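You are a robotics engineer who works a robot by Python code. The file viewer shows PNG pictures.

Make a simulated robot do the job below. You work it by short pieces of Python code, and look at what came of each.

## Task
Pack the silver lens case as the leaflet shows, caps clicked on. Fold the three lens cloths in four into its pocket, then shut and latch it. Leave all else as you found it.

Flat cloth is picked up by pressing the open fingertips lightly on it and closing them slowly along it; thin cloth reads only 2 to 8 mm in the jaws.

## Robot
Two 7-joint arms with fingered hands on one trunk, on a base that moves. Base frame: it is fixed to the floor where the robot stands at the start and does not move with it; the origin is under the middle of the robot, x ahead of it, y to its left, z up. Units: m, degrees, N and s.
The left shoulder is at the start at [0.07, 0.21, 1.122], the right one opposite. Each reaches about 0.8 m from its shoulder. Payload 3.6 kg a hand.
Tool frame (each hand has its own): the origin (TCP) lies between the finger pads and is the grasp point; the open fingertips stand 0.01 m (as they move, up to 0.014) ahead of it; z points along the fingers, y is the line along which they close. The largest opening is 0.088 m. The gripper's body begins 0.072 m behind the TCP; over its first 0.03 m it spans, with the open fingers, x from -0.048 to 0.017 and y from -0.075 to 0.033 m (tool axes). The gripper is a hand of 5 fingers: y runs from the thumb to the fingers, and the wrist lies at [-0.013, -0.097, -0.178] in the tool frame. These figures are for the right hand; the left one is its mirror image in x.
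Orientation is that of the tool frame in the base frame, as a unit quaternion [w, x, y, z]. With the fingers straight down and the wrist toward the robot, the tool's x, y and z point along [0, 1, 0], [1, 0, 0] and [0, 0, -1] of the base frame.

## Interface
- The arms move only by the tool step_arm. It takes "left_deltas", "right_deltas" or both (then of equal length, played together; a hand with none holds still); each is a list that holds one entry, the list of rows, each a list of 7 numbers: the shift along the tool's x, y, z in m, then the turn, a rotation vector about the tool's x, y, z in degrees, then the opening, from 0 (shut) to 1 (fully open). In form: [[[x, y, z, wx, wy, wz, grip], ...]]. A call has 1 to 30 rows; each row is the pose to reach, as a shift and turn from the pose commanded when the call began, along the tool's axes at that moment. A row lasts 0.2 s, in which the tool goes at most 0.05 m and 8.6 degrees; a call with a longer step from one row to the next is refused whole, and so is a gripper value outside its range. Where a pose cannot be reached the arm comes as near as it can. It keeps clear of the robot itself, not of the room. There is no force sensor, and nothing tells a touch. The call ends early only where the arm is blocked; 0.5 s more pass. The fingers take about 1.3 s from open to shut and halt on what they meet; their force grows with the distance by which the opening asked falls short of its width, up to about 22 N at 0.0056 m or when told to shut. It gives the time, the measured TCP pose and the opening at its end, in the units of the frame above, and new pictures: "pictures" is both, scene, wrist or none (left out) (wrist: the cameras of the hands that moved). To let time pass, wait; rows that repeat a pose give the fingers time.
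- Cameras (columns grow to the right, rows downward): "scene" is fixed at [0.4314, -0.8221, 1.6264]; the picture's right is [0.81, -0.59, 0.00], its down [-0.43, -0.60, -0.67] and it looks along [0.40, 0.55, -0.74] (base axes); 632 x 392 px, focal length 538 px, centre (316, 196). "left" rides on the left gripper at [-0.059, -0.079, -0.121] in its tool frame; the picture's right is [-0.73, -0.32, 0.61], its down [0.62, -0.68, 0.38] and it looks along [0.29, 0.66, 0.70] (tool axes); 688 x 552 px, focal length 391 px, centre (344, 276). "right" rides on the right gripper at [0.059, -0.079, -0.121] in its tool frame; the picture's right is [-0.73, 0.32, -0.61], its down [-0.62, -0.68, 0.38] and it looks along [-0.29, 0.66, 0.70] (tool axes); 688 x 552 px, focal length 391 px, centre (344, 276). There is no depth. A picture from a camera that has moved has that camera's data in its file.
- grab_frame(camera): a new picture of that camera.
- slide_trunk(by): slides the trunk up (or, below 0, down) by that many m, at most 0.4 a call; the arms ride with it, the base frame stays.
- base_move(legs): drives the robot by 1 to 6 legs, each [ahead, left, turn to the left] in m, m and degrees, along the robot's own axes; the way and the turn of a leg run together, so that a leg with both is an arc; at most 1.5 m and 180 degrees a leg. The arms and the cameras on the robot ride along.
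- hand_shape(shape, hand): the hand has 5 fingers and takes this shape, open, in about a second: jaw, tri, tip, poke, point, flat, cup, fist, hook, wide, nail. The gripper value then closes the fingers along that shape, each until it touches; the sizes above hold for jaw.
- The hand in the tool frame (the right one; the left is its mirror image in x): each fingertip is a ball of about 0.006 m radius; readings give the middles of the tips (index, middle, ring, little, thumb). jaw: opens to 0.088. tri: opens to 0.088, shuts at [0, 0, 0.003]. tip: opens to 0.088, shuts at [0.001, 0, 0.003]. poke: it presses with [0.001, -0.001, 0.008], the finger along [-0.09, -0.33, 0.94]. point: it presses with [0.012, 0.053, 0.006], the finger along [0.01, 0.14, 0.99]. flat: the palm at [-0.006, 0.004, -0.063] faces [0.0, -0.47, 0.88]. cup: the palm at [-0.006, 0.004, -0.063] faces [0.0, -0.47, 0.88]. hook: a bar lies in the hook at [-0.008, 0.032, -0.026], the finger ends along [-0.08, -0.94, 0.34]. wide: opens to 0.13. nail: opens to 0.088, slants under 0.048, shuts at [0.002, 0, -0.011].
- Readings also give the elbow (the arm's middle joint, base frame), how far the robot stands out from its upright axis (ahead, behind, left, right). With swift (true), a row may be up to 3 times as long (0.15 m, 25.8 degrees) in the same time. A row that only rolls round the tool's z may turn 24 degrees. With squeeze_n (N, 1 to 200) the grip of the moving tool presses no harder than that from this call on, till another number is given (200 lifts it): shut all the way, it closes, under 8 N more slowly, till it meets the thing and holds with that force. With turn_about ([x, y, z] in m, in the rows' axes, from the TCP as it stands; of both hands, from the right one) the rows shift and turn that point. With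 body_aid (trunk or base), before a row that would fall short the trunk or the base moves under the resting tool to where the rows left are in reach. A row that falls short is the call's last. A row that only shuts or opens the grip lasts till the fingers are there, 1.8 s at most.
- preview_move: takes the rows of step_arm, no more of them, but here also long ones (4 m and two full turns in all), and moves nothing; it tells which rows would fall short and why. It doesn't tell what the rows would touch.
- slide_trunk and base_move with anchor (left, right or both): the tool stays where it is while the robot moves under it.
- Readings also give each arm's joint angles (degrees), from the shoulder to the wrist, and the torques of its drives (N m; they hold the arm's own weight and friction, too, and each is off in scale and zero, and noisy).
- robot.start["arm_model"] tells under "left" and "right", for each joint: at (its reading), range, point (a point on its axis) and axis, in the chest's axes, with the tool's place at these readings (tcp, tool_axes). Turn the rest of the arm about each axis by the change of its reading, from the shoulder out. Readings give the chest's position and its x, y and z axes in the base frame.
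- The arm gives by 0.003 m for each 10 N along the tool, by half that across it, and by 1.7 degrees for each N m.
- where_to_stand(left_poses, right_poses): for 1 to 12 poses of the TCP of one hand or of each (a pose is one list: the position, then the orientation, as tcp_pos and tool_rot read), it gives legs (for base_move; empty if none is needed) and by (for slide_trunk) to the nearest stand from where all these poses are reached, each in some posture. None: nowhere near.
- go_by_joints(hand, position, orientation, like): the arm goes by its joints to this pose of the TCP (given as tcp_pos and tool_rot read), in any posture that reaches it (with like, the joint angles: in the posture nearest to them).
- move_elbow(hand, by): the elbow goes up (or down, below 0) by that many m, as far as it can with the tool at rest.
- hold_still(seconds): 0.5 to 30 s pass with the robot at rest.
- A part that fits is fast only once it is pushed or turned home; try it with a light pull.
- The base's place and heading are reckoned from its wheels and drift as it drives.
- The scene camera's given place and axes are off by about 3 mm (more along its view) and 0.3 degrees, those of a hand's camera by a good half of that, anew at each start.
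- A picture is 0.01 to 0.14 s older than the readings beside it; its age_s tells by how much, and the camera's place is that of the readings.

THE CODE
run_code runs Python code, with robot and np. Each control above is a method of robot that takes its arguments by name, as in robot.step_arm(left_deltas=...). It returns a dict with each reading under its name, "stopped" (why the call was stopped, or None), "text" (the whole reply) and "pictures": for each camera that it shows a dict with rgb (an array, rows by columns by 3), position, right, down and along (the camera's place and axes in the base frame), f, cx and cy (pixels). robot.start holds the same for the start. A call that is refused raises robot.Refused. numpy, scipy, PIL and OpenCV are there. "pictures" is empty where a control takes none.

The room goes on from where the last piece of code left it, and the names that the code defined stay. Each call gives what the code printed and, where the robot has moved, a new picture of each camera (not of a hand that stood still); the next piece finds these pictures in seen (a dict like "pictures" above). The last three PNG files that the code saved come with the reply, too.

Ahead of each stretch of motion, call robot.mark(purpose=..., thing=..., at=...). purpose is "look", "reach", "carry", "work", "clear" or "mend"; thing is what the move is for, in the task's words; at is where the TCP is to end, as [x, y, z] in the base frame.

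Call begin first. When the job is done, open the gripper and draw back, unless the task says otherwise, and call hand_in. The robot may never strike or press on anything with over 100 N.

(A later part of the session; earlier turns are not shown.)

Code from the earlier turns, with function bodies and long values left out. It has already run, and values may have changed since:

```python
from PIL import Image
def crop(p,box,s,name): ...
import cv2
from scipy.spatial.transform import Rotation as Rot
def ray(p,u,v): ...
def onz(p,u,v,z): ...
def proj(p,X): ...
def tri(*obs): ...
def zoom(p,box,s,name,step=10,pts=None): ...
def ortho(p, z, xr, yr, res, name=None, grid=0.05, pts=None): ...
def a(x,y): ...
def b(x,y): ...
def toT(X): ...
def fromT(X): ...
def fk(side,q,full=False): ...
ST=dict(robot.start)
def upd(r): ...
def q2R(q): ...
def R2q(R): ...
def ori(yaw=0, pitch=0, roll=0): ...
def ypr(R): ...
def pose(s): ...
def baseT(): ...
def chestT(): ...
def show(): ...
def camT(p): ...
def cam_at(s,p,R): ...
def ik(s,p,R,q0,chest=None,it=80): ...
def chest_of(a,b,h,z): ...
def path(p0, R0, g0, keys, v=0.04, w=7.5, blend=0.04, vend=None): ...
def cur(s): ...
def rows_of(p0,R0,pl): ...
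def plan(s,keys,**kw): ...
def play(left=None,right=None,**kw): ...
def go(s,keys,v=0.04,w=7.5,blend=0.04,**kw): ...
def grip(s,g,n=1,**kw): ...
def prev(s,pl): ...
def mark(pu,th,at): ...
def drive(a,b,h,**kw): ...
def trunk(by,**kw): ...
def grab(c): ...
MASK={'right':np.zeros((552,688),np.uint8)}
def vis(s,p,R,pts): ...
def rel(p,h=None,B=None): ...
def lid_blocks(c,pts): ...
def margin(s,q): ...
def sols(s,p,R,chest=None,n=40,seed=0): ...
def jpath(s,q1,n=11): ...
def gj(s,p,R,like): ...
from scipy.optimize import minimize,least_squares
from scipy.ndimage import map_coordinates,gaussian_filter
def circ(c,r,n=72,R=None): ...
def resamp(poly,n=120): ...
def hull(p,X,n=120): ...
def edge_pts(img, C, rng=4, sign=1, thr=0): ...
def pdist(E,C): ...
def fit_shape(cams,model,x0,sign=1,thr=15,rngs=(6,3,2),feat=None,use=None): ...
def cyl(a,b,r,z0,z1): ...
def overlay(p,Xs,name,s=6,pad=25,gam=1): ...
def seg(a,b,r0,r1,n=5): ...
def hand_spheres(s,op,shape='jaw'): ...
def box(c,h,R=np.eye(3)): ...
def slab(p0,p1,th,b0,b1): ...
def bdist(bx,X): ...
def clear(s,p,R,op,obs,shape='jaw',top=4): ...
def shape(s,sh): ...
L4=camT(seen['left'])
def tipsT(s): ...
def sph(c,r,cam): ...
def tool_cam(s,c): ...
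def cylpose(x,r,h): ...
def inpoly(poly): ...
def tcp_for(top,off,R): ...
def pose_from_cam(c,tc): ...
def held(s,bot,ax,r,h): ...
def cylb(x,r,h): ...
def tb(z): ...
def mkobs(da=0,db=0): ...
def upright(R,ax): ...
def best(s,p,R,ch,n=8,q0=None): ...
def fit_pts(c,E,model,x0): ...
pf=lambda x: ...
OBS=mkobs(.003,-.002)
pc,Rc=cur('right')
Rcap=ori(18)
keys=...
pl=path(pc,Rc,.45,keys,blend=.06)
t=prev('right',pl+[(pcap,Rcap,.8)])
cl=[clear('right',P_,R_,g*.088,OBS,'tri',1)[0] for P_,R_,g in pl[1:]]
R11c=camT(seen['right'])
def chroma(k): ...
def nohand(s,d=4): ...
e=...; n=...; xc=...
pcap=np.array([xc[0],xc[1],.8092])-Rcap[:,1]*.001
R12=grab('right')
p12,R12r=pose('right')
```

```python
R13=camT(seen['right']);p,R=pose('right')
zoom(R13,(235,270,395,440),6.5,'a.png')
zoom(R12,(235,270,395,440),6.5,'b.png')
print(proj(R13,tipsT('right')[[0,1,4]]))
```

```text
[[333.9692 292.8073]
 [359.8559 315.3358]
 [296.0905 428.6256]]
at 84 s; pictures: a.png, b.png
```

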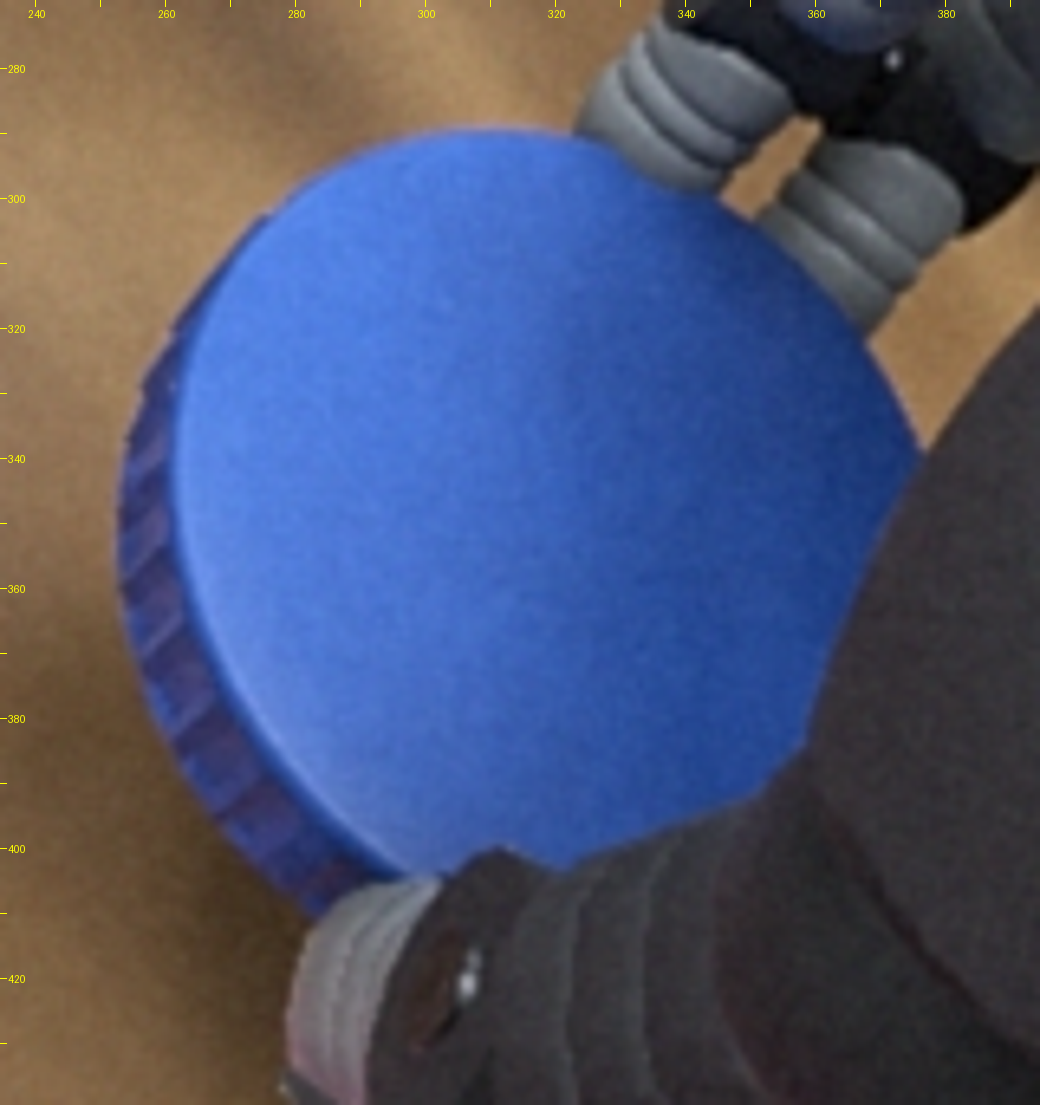

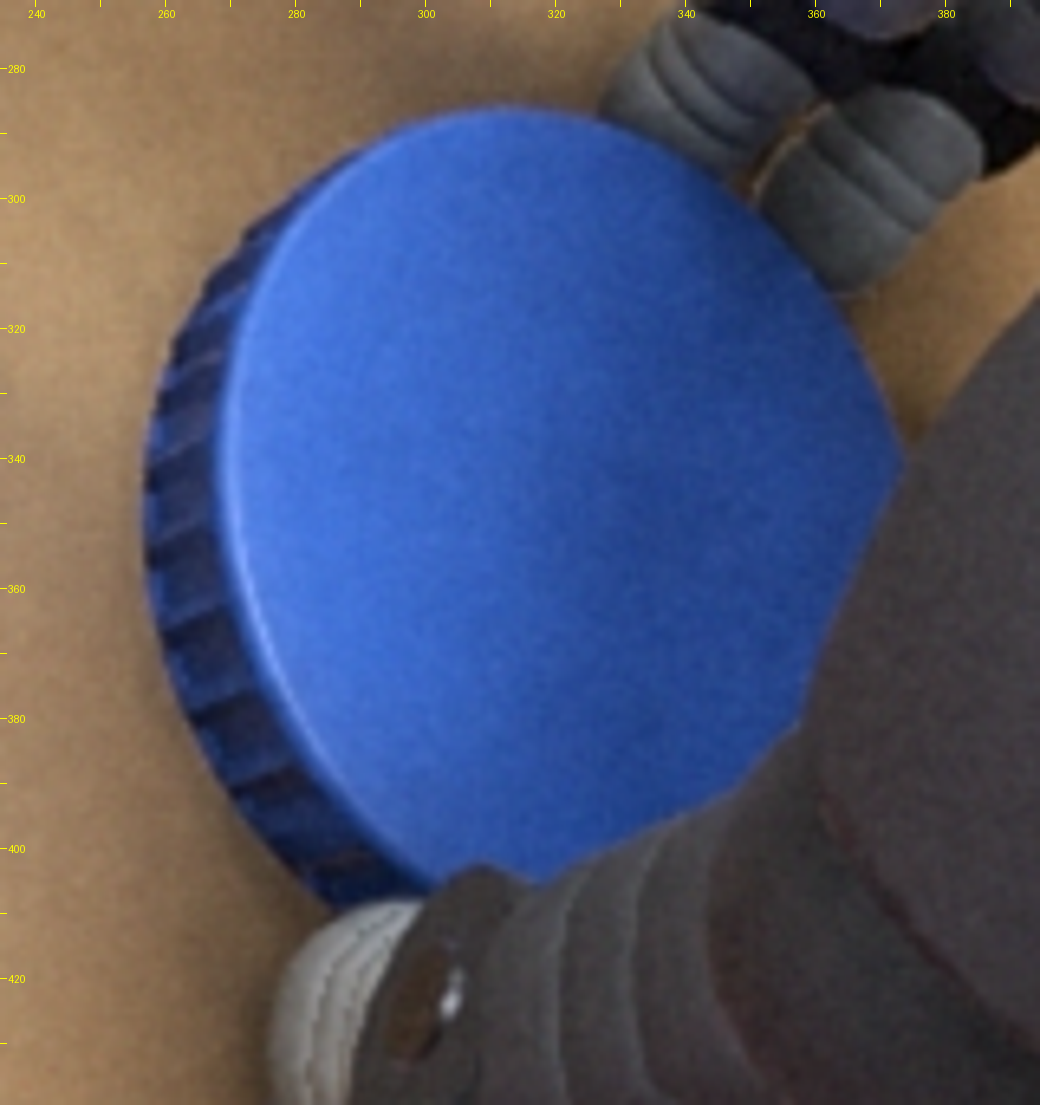

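```python
def capc(x,r,h):
    Q=Rot.from_rotvec([x[3],x[4],0]).as_matrix();c=np.array(x[:3]);return circ(c,r,R=Q),circ(c-Q[:,2]*h,r,R=Q)
def fit_cap(c,x0,r,h,k,use_s,use_t,fixed=None,rngs=(8,4,2,1.5)):
    im=c['rgb'].astype(float);ch=gaussian_filter(chroma(k)(im),(.6,.6,0));br=gaussian_filter(-im[...,k:k+1],(.6,.6,0));x=np.array(x0,float)
    for rg in rngs:
        t,b=capc(x,r,h)
        Es=edge_pts(ch,hull(c,np.r_[t,b],160),rg,1,10);Es=Es[use_s(c,Es)]
        Et=edge_pts(br,hull(c,t,160),min(rg,5),1,12);Et=Et[use_t(c,Et)]
        def f(y):
            t,b=capc(y,r,h);return np.r_[pdist(Es,hull(c,np.r_[t,b],240)),pdist(Et,hull(c,t-(t-b)*.06,240))]
        rr=least_squares(f,x,loss='soft_l1',f_scale=.4,x_scale=[1e-3]*3+[.03]*2);x=rr.x
    return x,float(np.median(np.abs(rr.fun))),len(Es),len(Et)
us=inpoly([(240,280),(322,280),(322,296),(345,305),(345,296),(380,325),(372,340),(330,380),(290,400),(278,412),(240,412)])
ut=inpoly([(255,320),(280,320),(280,370),(300,398),(285,398),(258,370)])
x12,e,n1,n2=fit_cap(R12,[1.0105,-.4366,.809,0,0],.0261,.009,2,us,ut);print(x12,np.degrees(x12[3:]),e,n1,n2, 'tool',R12r.T@(x12[:3]-p12))
x0=np.r_[p+R@(R12r.T@(x12[:3]-p12)),-.15,0]
x13,e,n1,n2=fit_cap(R13,x0,.0261,.009,2,us,ut);print(x13,np.degrees(x13[3:]),e,n1,n2,'tool',R.T@(x13[:3]-p),R.T@Rot.from_rotvec([*x13[3:],0]).as_matrix()[:,2])
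t,b=capc(x13,.0261,.009);overlay(R13,[t,np.r_[t,b]],'a.png')
t,b=capc(x12,.0261,.009);overlay(R12,[t,np.r_[t,b]],'b.png')
```

```text
[ 1.0095 -0.4349  0.8115 -0.0075  0.0475] [-0.4281  2.7241] 0.22658041729254175 84 18 tool [ 0.0021 -0.0006 -0.0016]
[ 0.9669 -0.4429  0.8792 -0.1766  0.0529] [-10.1162   3.0318] 0.17382867596505952 77 27 tool [ 0.0038 -0.003  -0.0047] [ 0.1509  0.104  -0.9831]
a.png box [227, 264, 409, 452] scale 5.851
b.png box [231, 260, 403, 447] scale 5.882
at 84 s; pictures: a.png, b.png
```

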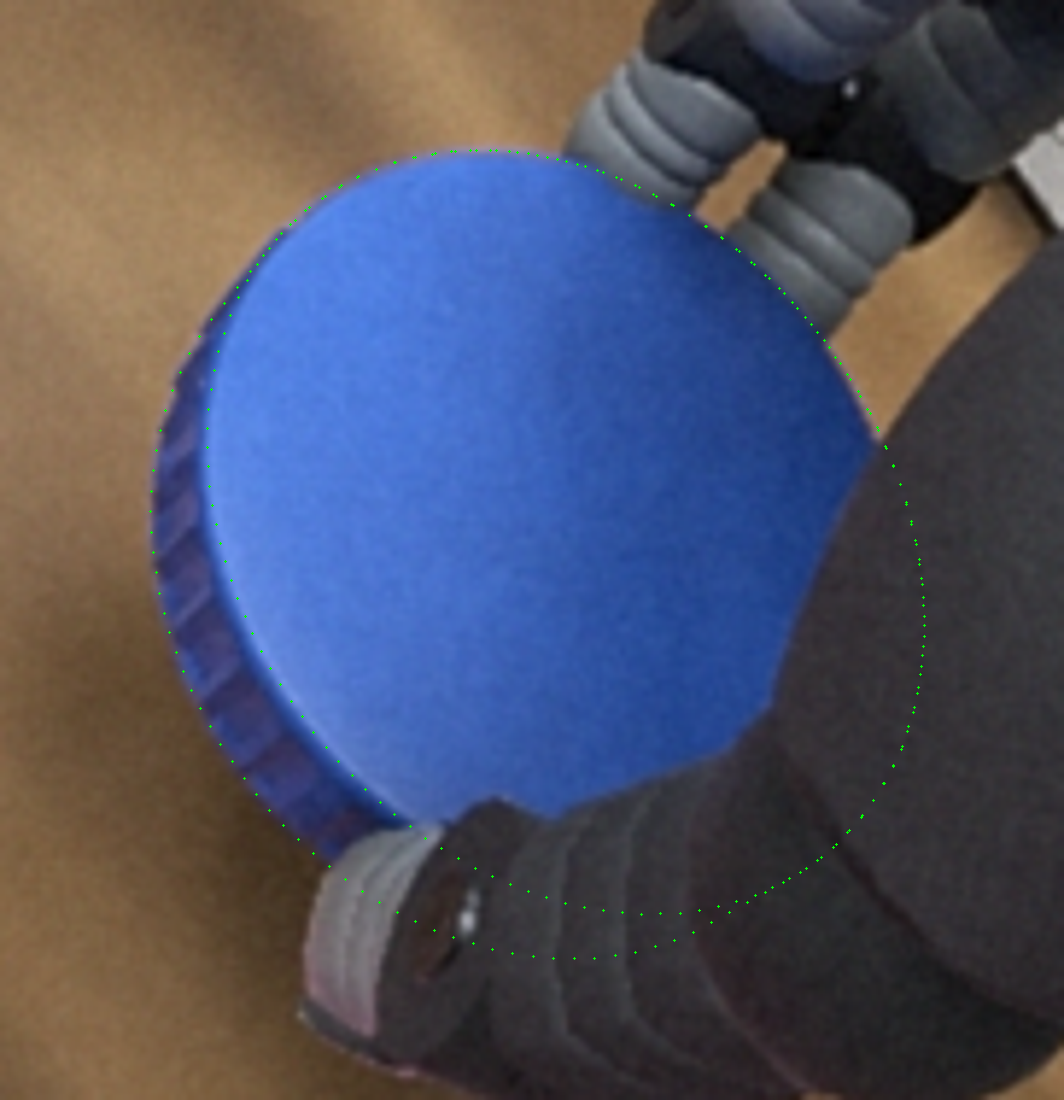

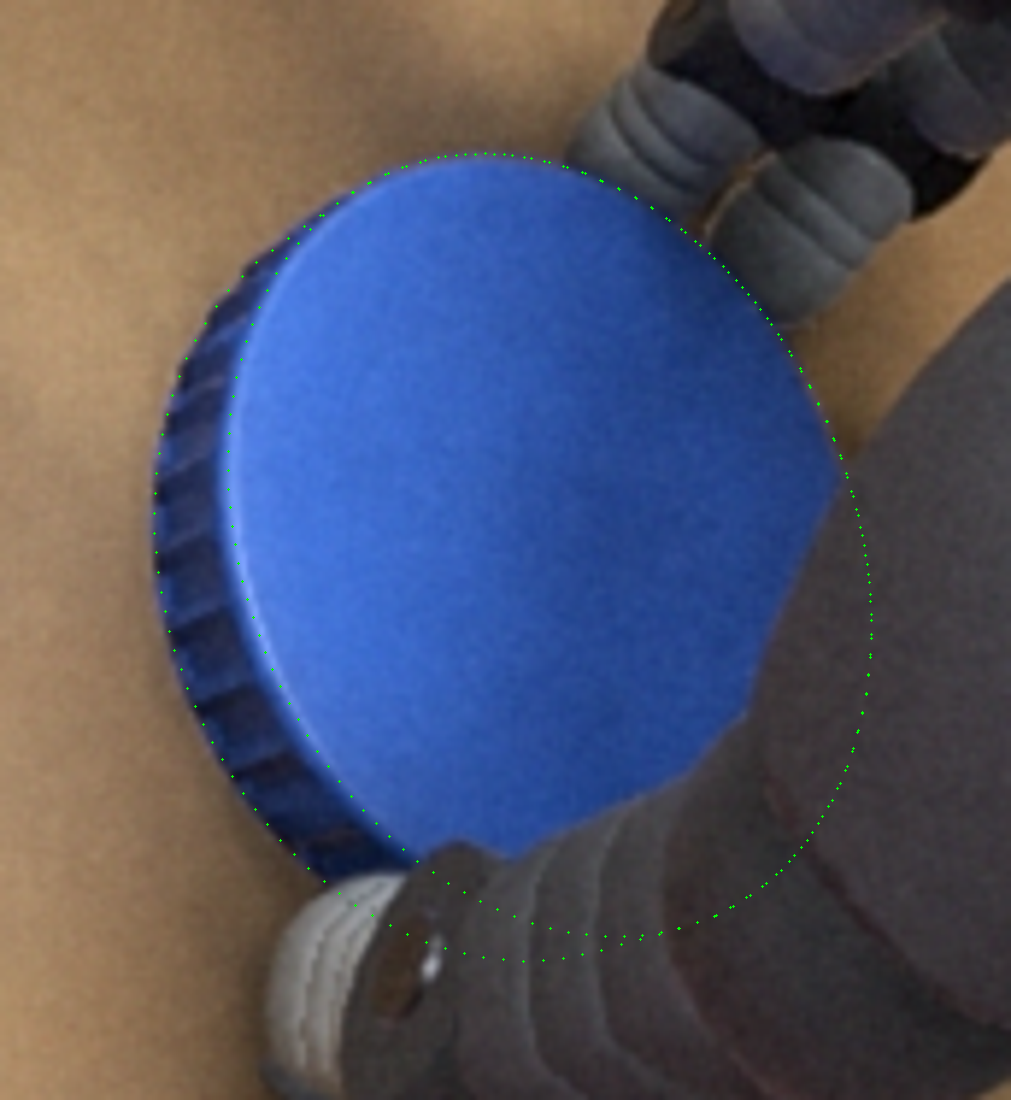

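```python
tg=np.array([[.9,-.02,.85],[.9,-.14,.87],[.9,-.14,.91],[.79,-.03,.85],[.79,-.14,.85],[.93,-.02,.86]])
for pw,yp in (([.84,.26,.92],(-45,15)),([.86,.25,.92],(-50,20)),([.86,.25,.92],(-60,20)),([.88,.22,.92],(-55,25))):
    Rw=ori(*yp);c=cam_at('left',np.array(pw),Rw);print(pw,yp,c['position'].round(3),vis('left',pw,Rw,tg),proj(c,tg).round(0).tolist())
    print(prev('left',plan('left',[(pw,Rw)]))[:200])
```

```text
[0.84, 0.26, 0.92] (-45, 15) [0.722 0.294 1.016] [ True False False  True False  True] [[493.0, 88.0], [516.0, -10.0], [496.0, -50.0], [650.0, 8.0], [667.0, -75.0], [457.0, 93.0]]
every row is in reach
left fingertips at the last pose, as now bent (base frame): [[0.886, 0.101, 0.927], [0.897, 0.109, 0.928], [0.874, 0.164, 0.964], [0.88, 0.171, 0.969], [0.844, 0.169, 0.907]]
[0.86, 0.25, 0.92] (-50, 20) [0.74  0.301 1.007] [ True  True False  True False  True] [[499.0, 120.0], [515.0, 33.0], [494.0, -3.0], [654.0, 36.0], [658.0, -32.0], [464.0, 126.0]]
every row is in reach
left fingertips at the last pose, as now bent (base frame): [[0.901, 0.087, 0.931], [0.913, 0.095, 0.932], [0.892, 0.154, 0.963], [0.899, 0.16, 0.967], [0.866, 0.157, 0.903]]
[0.86, 0.25, 0.92] (-60, 20) [0.751 0.321 1.007] [ True  True  True  True  True  True] [[452.0, 149.0], [455.0, 76.0], [434.0, 46.0], [576.0, 71.0], [568.0, 20.0], [420.0, 157.0]]
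every row is in reach
left fingertips at the last pose, as now bent (base frame): [[0.894, 0.085, 0.931], [0.907, 0.09, 0.932], [0.897, 0.152, 0.963], [0.905, 0.157, 0.967], [0.872, 0.16, 0.903]]
[0.88, 0.22, 0.92] (-55, 25) [0.761 0.287 0.996] [ True  True  True  True  True  True] [[505.0, 161.0], [513.0, 79.0], [491.0, 45.0], [664.0, 73.0], [655.0, 13.0], [467.0, 168.0]]
every row is in reach
left fingertips at the last pose, as now bent (base frame): [[0.913, 0.054, 0.934], [0.925, 0.061, 0.935], [0.909, 0.124, 0.961], [0.916, 0.13, 0.965], [0.885, 0.125, 0.9]]
at 84 s; pictures: scene
```

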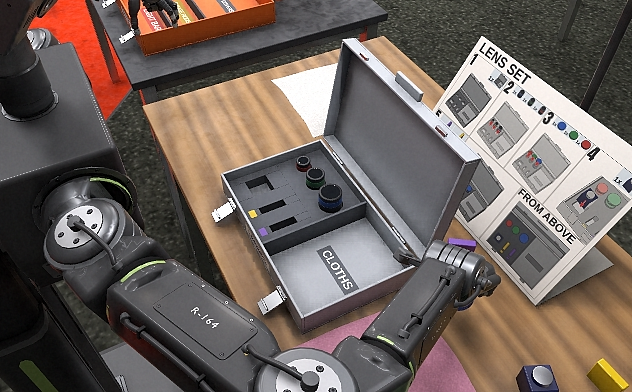

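```python
p,R=pose('right');pc,Rc=cur('right')
capT=np.array([.0030,-.0018,-.0030]);capN=R.T@Rot.from_rotvec(np.radians([-9.7,.5,0])).as_matrix()[:,2]
Rk=upright(ori(20),capN);print(ypr(Rk))
pk=np.array([.903,-.1415,.889])-Rk@capT
pr=plan('right',[([.89,-.40,.905],None),([.885,-.22,.915],Rk),(pk,Rk)],blend=.06)
PW,RW=np.array([.87,.23,.92]),ori(-58,22)
pl=plan('left',[(PW,RW,.5)],v=.025,w=5)
t=prev('right',pr+[(pk-[0,0,.03],Rk,0)]);cl=[clear('right',P_,R_,.05,OBS,'tri',1)[0] for P_,R_,g in pr];print(t,min(cl))
if 'every row' in t and min(cl)[0]>.008:
    mark('carry','blue cap',pk)
    play(left=pl,right=pr);show()
```

```text
[19.7263  3.4435  9.0875]
every row is in reach
right fingertips at the last pose, as now bent (base frame): [[0.902, -0.259, 0.855], [0.904, -0.274, 0.853], [0.875, -0.303, 0.905], [0.876, -0.313, 0.907], [0.846, -0.279, 0.851]] (0.0289, 'fingers', 'caseB')
left [0.8691 0.2301 0.9202] ypr [-58.1  22.1  -0. ] open 0.0438 tri q [113.9, 92.0, -126.3, 108.4, 141.7, -42.8, -72.3] elb [0.514 0.423 1.11 ]
right [ 0.907  -0.1441  0.8852] ypr [19.6  3.2  9. ] open 0.0438 tri q [95.2, 42.6, -109.2, 123.0, 45.2, -52.9, 82.3] elb [ 0.744 -0.49   1.133]
base [ 0.429  -0.0946  0.45  ] chest z 1.1204 t 87.5 stopped None
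at 87 s; pictures: scene, right, left
```

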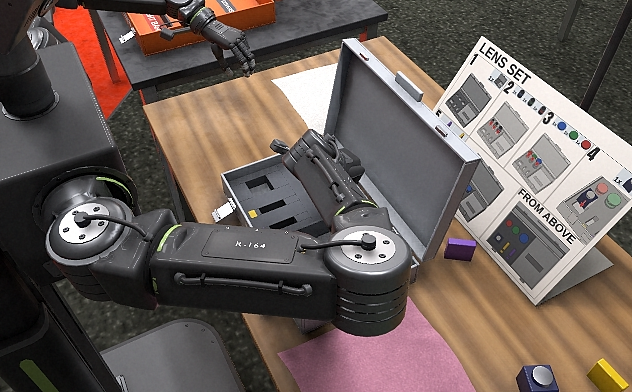

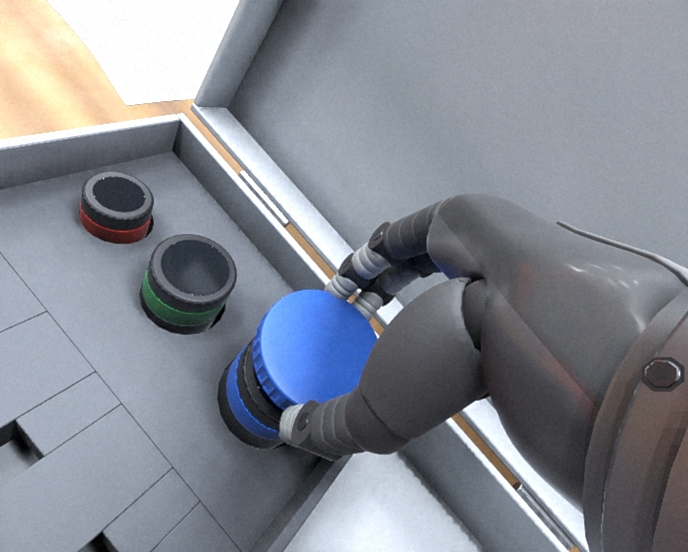

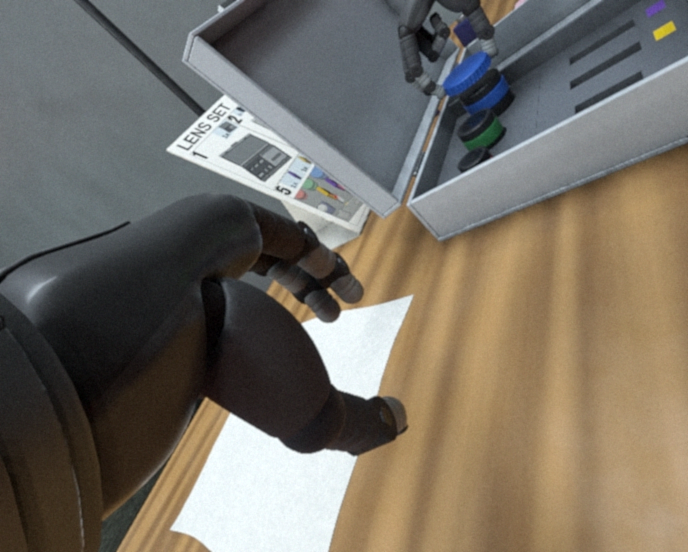

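```python
R14,L15=camT(seen['right']),camT(seen['left'])
def fit_multi(items,x0,xs=None,rngs=(5,3,2,1.5),verbose=False):
    # items: (cam, feature image, sign, thr, model(x)->points, use)
    x=np.array(x0,float);xs=xs if xs is not None else 1e-3
    for rg in rngs:
        E=[]
        for c,im,sg,thr,m,use in items:
            e=edge_pts(im,hull(c,m(x),160),rg,sg,thr);E.append(e[use(c,e)] if use else e)
        f=lambda y:np.concatenate([pdist(e,hull(it[0],it[4](y),240)) for it,e in zip(items,E) if len(e)])
        r=least_squares(f,x,loss='soft_l1',f_scale=.4,x_scale=xs);x=r.x
    return x,round(float(np.median(np.abs(r.fun))),2),[len(e) for e in E]
def F(c,k=None,kind='chroma'):
    im=c['rgb'].astype(float)
    if k is None: return gaussian_filter(im,(.6,.6,0))
    return gaussian_filter(chroma(k)(im) if kind=='chroma' else -im[...,k:k+1],(.6,.6,0))
def near(cen,lim=60):
    # only the side of an upright circle that faces the camera
    def u(c,e):
        X=np.array([onz(c,a,b,cen[2]) for a,b in e]).reshape(-1,3);d=X[:,:2]-cen[:2];v=c['position'][:2]-cen[:2]
        return (d@v)/np.linalg.norm(d,axis=1)/np.linalg.norm(v)>np.cos(np.radians(lim))
    return u
def both(*us): return lambda c,e:np.all([u(c,e) for u in us],axis=0) if len(e) else np.zeros(0,bool)
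# band of the blue lens, from the table picture
a0,b0_=1.0488,-.0588
for z0,sg in ((.836,1),(.847,-1)):
    print(fit_multi([(L4,F(L4,2),sg,10,lambda x:circ([a0,b0_,x[0]],.023),near(np.array([a0,b0_,z0]),70))],[z0],rngs=(6,3,2)))
zoom(L15,(425,20,535,180),7,'a.png');zoom(R14,(200,270,400,470),5.5,'b.png')
```

```text
(array([0.8345]), 0.17, [69])
(array([0.8508]), 0.16, [61])
at 87 s; pictures: a.png, b.png
```

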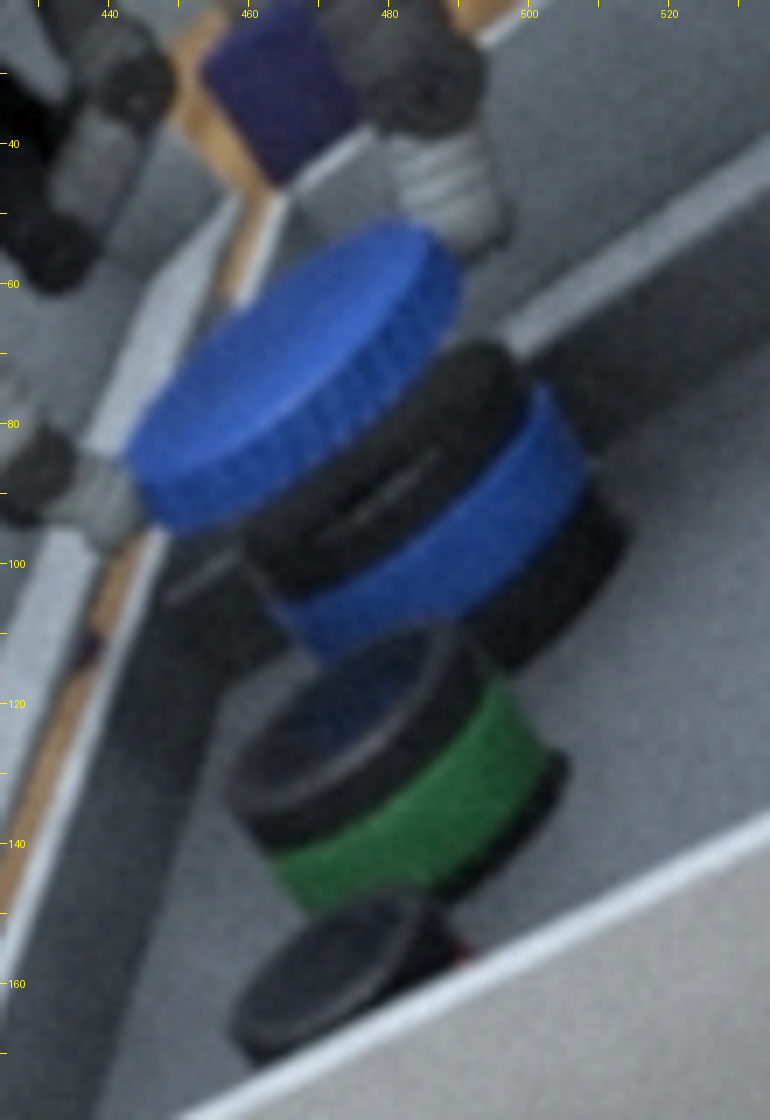

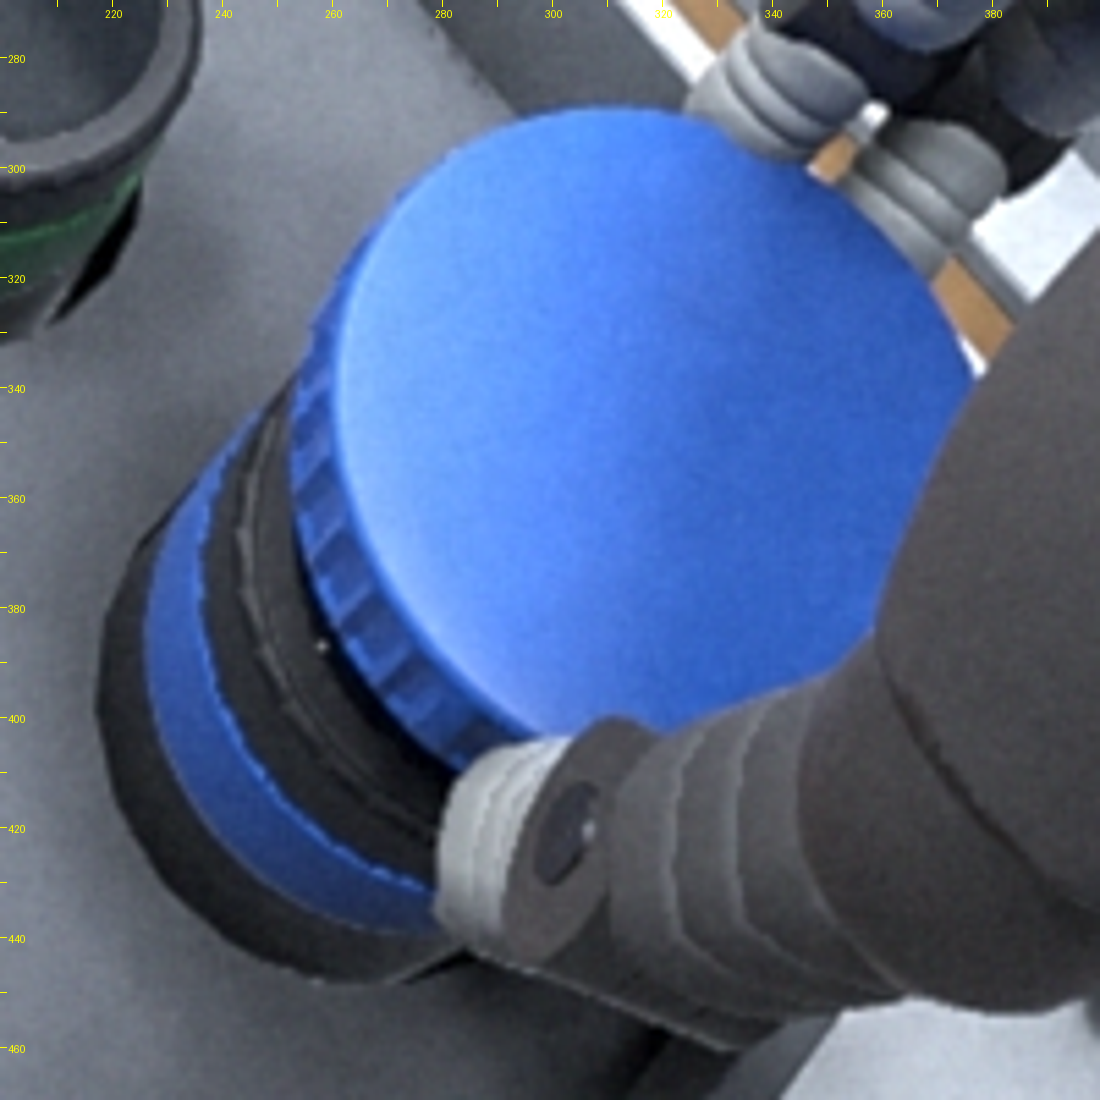

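```python
ZF=.806
cen=np.array([.903,-.1415,.85])
nothumb=lambda c,e:e[:,0]<276
itR=lambda c:[(c,F(c,2),1,10,lambda x:circ([x[0],x[1],ZF+.0345],.023),both(near(cen-[0,0,.01],75),nothumb)),(c,F(c,2),-1,10,lambda x:circ([x[0],x[1],ZF+.0508],.023),both(near(cen+[0,0,.007],75),nothumb))]
xl,e,n=fit_multi(itR(R14),[.903,-.1415]);print('lens, right cam',xl,e,n)
for nm,a,b,r,h in (('red',.903,-.0236,.0147,.041),('green',.903,-.078,.0187,.049)):
    x,e,n=fit_multi([(R14,F(R14),1,12,lambda x:circ([x[0],x[1],ZF+h-.0005],x[2]),lambda c,e:~near(np.array([a,b,ZF+h]),100)(c,e))],[a,b,r]);print(nm,x,e,n)
def shifted(c,d): q=dict(c);q['position']=c['position']+d;return q
mb=lambda x:cyl(xl[0]+x[0],xl[1],.023,ZF+.0345+x[1],ZF+.0508+x[1])
mu=lambda x:circ([xl[0]+x[0],xl[1],ZF+.0508+x[1]],.023)
uL=inpoly([(455,106),(466,103),(503,72),(512,72),(512,95),(492,110),(484,106),(468,116),(455,116)])
xs_,e,n=fit_multi([(L15,F(L15,2),1,10,mb,both(uL,lambda c,e:((e[:,0]-463)*30+(e[:,1]-106)*39>60)|(e[:,0]<466)|(e[:,0]>503))),(L15,F(L15,2),-1,10,mu,near(cen+[0,0,.007],60))],[0,0],rngs=(4,3,2));print('left cam offset',xs_,e,n)
dL=-np.array([xs_[0],0,xs_[1]]);L15s=shifted(L15,dL)
p,R=pose('right')
x0=np.r_[p+R@capT,0,0]
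mS=lambda x:np.concatenate(capc(x,.0261,.009));mT=lambda x:(lambda t,b:t-(t-b)*.06)(*capc(x,.0261,.009))
items=[(R14,F(R14,2),1,10,mS,us),(R14,F(R14,2,'br'),1,12,mT,ut),(L15s,F(L15s,2),1,10,mS,None)]
xk,e,n=fit_multi(items,x0,xs=[1e-3]*3+[.03]*2);print(xk,np.degrees(xk[3:]),e,n,'x0',x0)
overlay(L15s,[mS(xk),mT(xk),mb([0,0]),mu([0,0])],'a.png',s=9,pad=12);overlay(R14,[mS(xk),mT(xk),mu([0,0]),circ([*xl,ZF+.0345],.023),circ([*xl,ZF+.0573],.0227)],'b.png')
```

```text
lens, right cam [ 0.9027 -0.1409] 0.29 [46, 39]
red [ 0.9033 -0.0238  0.0146] 0.07 [26]
green [ 0.9038 -0.0767  0.0188] 0.09 [72]
left cam offset [-0.0027  0.0021] 0.16 [58, 58]
[ 0.907  -0.1409  0.8841 -0.0471 -0.0269] [-2.7001 -1.5405] 0.27 [58, 32, 99] x0 [ 0.9043 -0.1425  0.8885  0.      0.    ]
a.png box [429, 38, 521, 128] scale 9
b.png box [199, 263, 406, 464] scale 5.314
at 87 s; pictures: a.png, b.png
```

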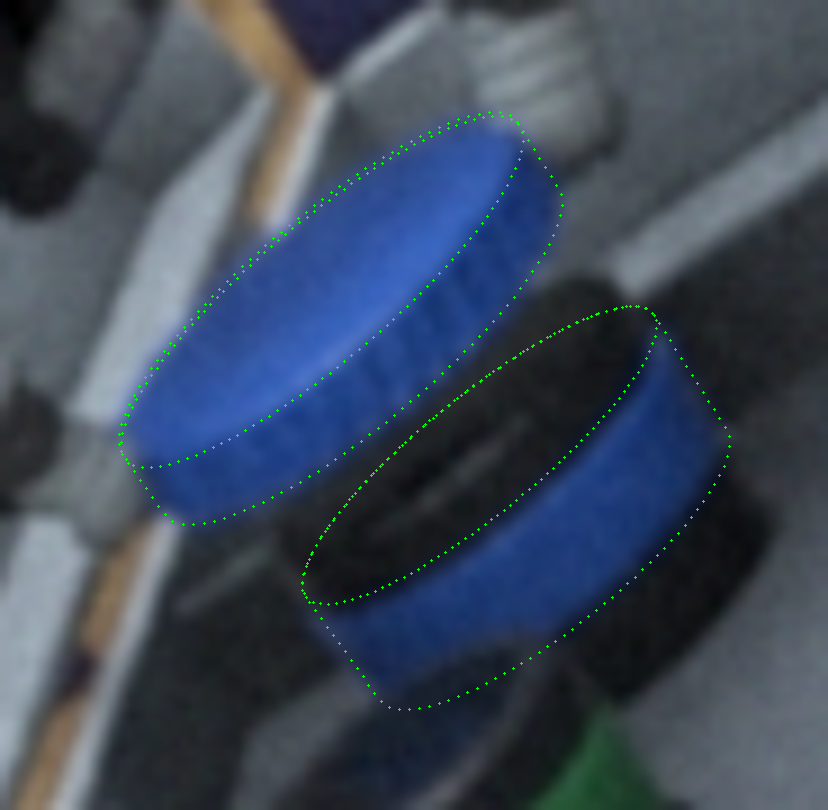

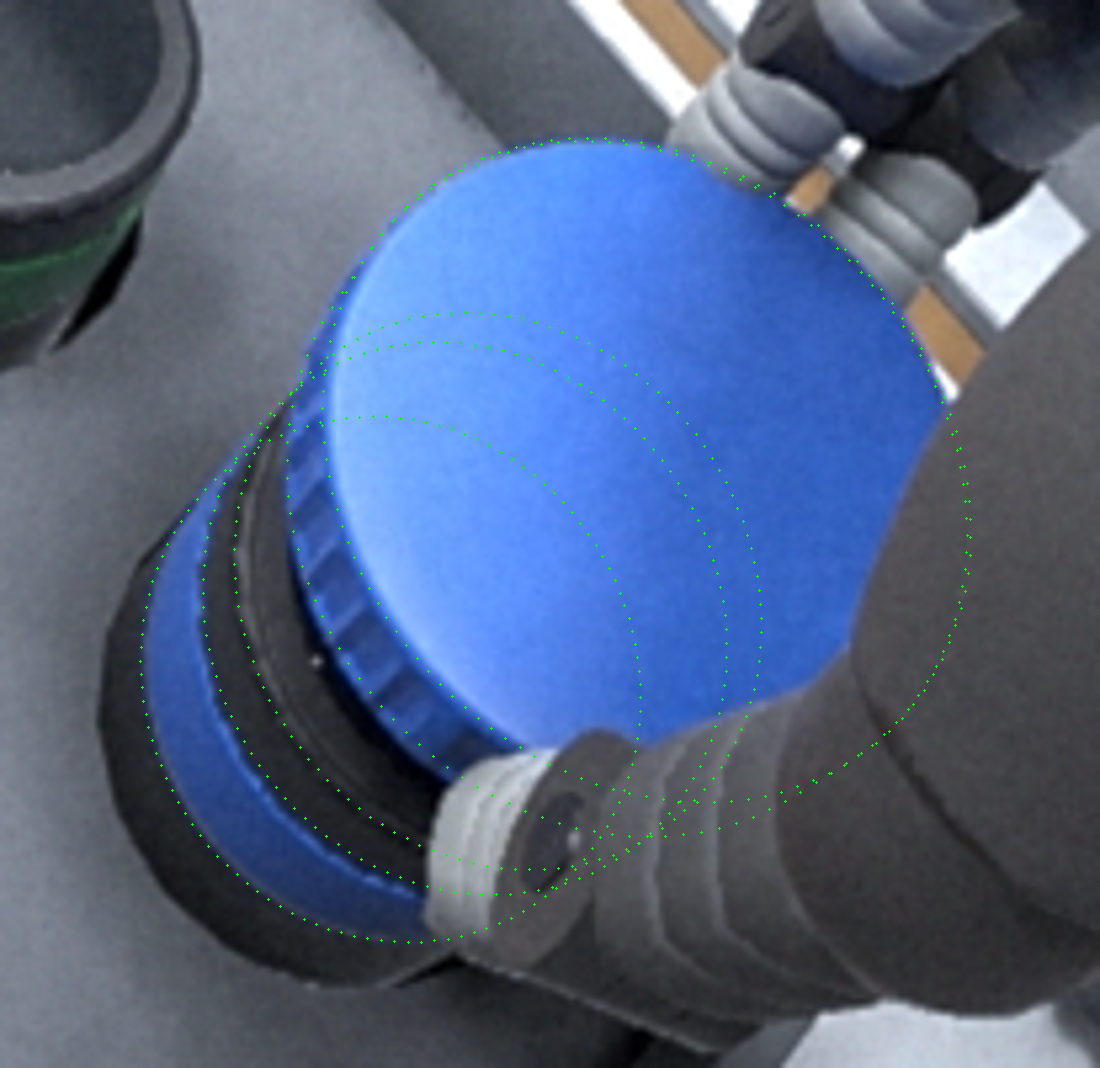

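```python
mS2=lambda x:np.concatenate(capc(x,x[5],x[6]));mT2=lambda x:(lambda t,b:t-(t-b)*.06)(*capc(x,x[5],x[6]))
def capfit(Rc_,Ls,k,x0,us,ut,useL=None,free=True):
    if free: mS_,mT_=mS2,mT2
    else: mS_=lambda x:mS2(np.r_[x,x0[5:]]);mT_=lambda x:mT2(np.r_[x,x0[5:]])
    items=[(Rc_,F(Rc_,k),1,10,mS_,us),(Rc_,F(Rc_,k,'br'),1,12,mT_,ut),(Ls,F(Ls,k),1,10,mS_,useL)]
    x,e,n=fit_multi(items,x0 if free else x0[:5],xs=([1e-3]*3+[.03]*2+[1e-3]*2)[:7 if free else 5])
    return (x if free else np.r_[x,x0[5:]]),e,n
xk,e,n=capfit(R14,L15s,2,np.r_[xk,.0261,.009],us,ut);print(xk,np.degrees(xk[3:5]),e,n)
def inhand(s,x):
    p,R=pose(s);return R.T@(x[:3]-p),R.T@Rot.from_rotvec([x[3],x[4],0]).as_matrix()[:,2]
def put(s,cT,cN,target):
    # command that brings the held point cT to target with its axis cN upright, allowing for the standing error
    p,R=pose(s);pc,Rc=cur(s);Q=Rot.align_vectors([[0,0,1.]],[R@cN])[0].as_matrix()
    return np.array(target)-Q@R@cT+(pc-p),Q@Rc
capT,capN=inhand('right',xk);print(capT,capN)
mark('work','blue cap',[.903,-.142,.868])
go('right',[put('right',capT,capN,[xl[0],xl[1],.8633+.003+xk[6]])],v=.008,w=3);show()
R15,L16=grab('right'),grab('left');L16s=shifted(L16,dL)
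p,R=pose('right');x0=np.r_[p+R@capT,0,0,xk[5:]]
xk2,e,n=capfit(R15,L16s,2,x0,us,ut,free=False);print(xk2,np.degrees(xk2[3:5]),e,n,x0)
xl2,e,n=fit_multi(itR(R15),xl);print('lens',xl2,e,n)
overlay(L16s,[mS2(xk2),mT2(xk2),mb([0,0])],'a.png',s=9,pad=12);overlay(R15,[mS2(xk2),mu([0,0]),circ([*xl,ZF+.0345],.023)],'b.png')
```

```text
[ 0.9064 -0.1411  0.8848 -0.0191 -0.031   0.0259  0.0115] [-1.0964 -1.7748] 0.24 [75, 36, 129]
[0.0029 0.0005 0.0009] [ 0.184   0.0327 -0.9824]
left [0.8691 0.2303 0.9201] ypr [-58.1  22.1  -0. ] open 0.0438 tri q [113.9, 92.0, -126.3, 108.3, 141.8, -42.8, -72.3] elb [0.514 0.423 1.11 ]
right [ 0.9031 -0.1441  0.8779] ypr [19.4  2.1 10.6] open 0.0438 tri q [94.1, 43.2, -109.2, 122.7, 45.6, -51.4, 82.3] elb [ 0.743 -0.494  1.128]
base [ 0.4289 -0.0946  0.45  ] chest z 1.1204 t 88.4 stopped None
[ 0.9029 -0.1408  0.8775 -0.0262 -0.0113  0.0259  0.0115] [-1.5033 -0.6503] 0.22 [69, 35, 133] [ 0.9026 -0.1411  0.8776  0.      0.      0.0259  0.0115]
lens [ 0.9027 -0.1403] 0.2 [44, 19]
a.png box [436, 40, 521, 128] scale 9
b.png box [214, 263, 406, 454] scale 5.729
at 88 s; pictures: scene, right, a.png, b.png
```

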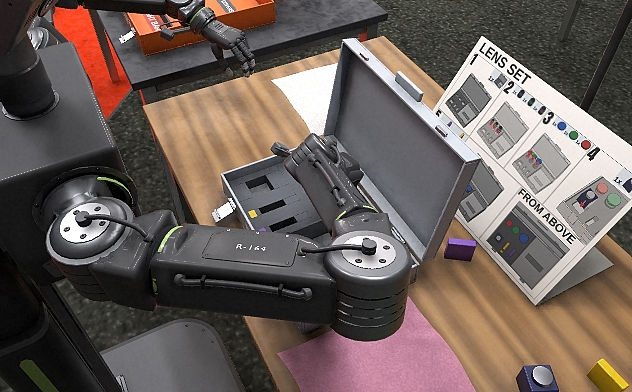

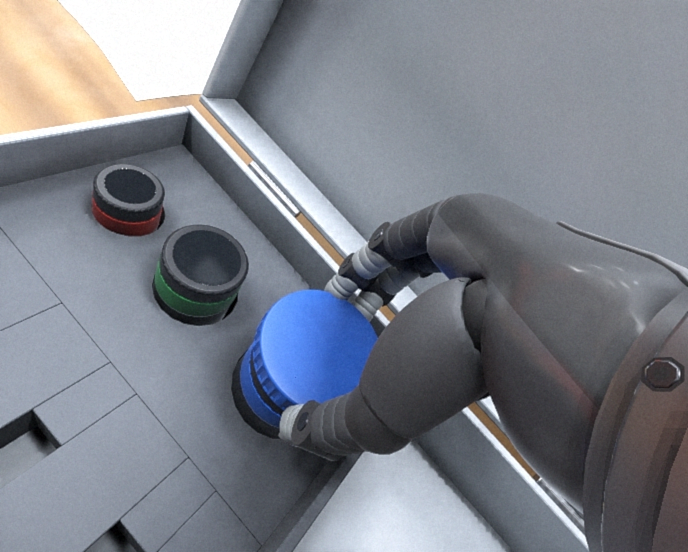

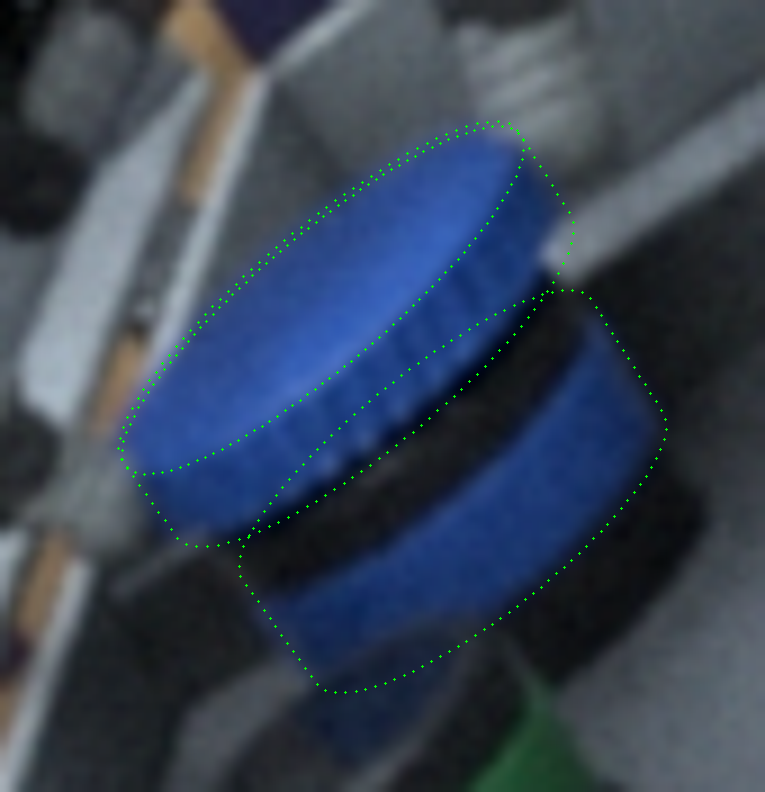

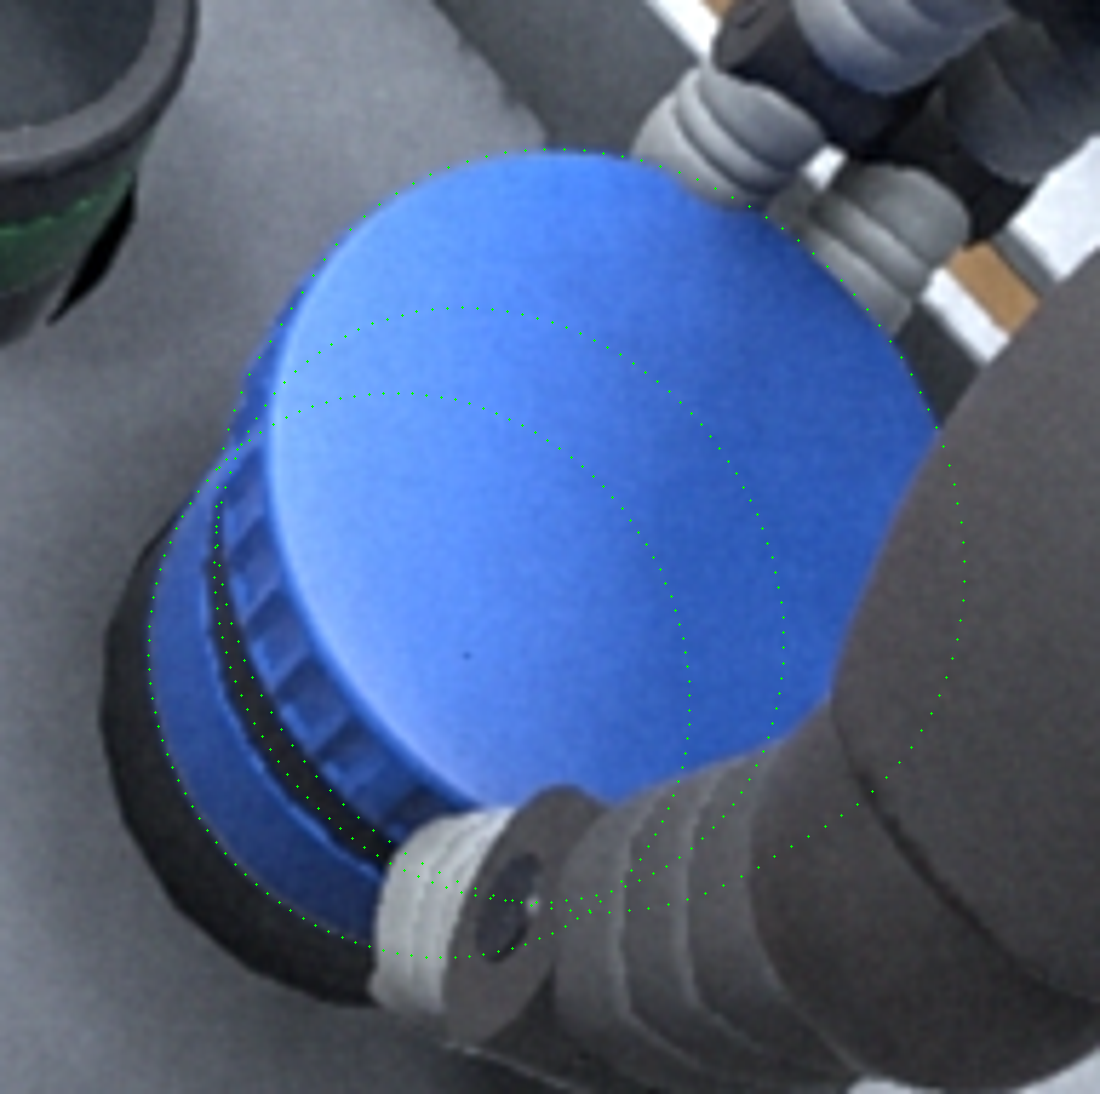

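```python
pc,Rc=cur('right');p,R=pose('right');print(p-pc);e0=p-pc
go('right',[(pc+[-.0002,.0004,-.016],)],v=.004);
p,R=pose('right');pc,Rc=cur('right');print('give',p-pc-e0,ST['right_joint torques'],ST['right_opening'])
R16,L17=grab('right'),grab('left');L17s=shifted(L17,dL)
x0=np.r_[p+R@capT,0,0,xk[5:]];print(x0)
zoom(L17s,(425,20,535,180),7,'a.png',pts=circ([*xl,.8655],.026,16));zoom(R16,(200,270,400,470),5.5,'b.png',pts=circ([*xl,.8655],.026,16))
```

```text
[ 0.0011 -0.0012 -0.0007]
give [0.0003 0.0001 0.0041] [8.28, -0.37, 3.34, -0.28, 0.22, -0.08, -0.2] 0.0435
[ 0.9027 -0.1406  0.8657  0.      0.      0.0259  0.0115]
at 90 s; pictures: scene, right, a.png, b.png
```

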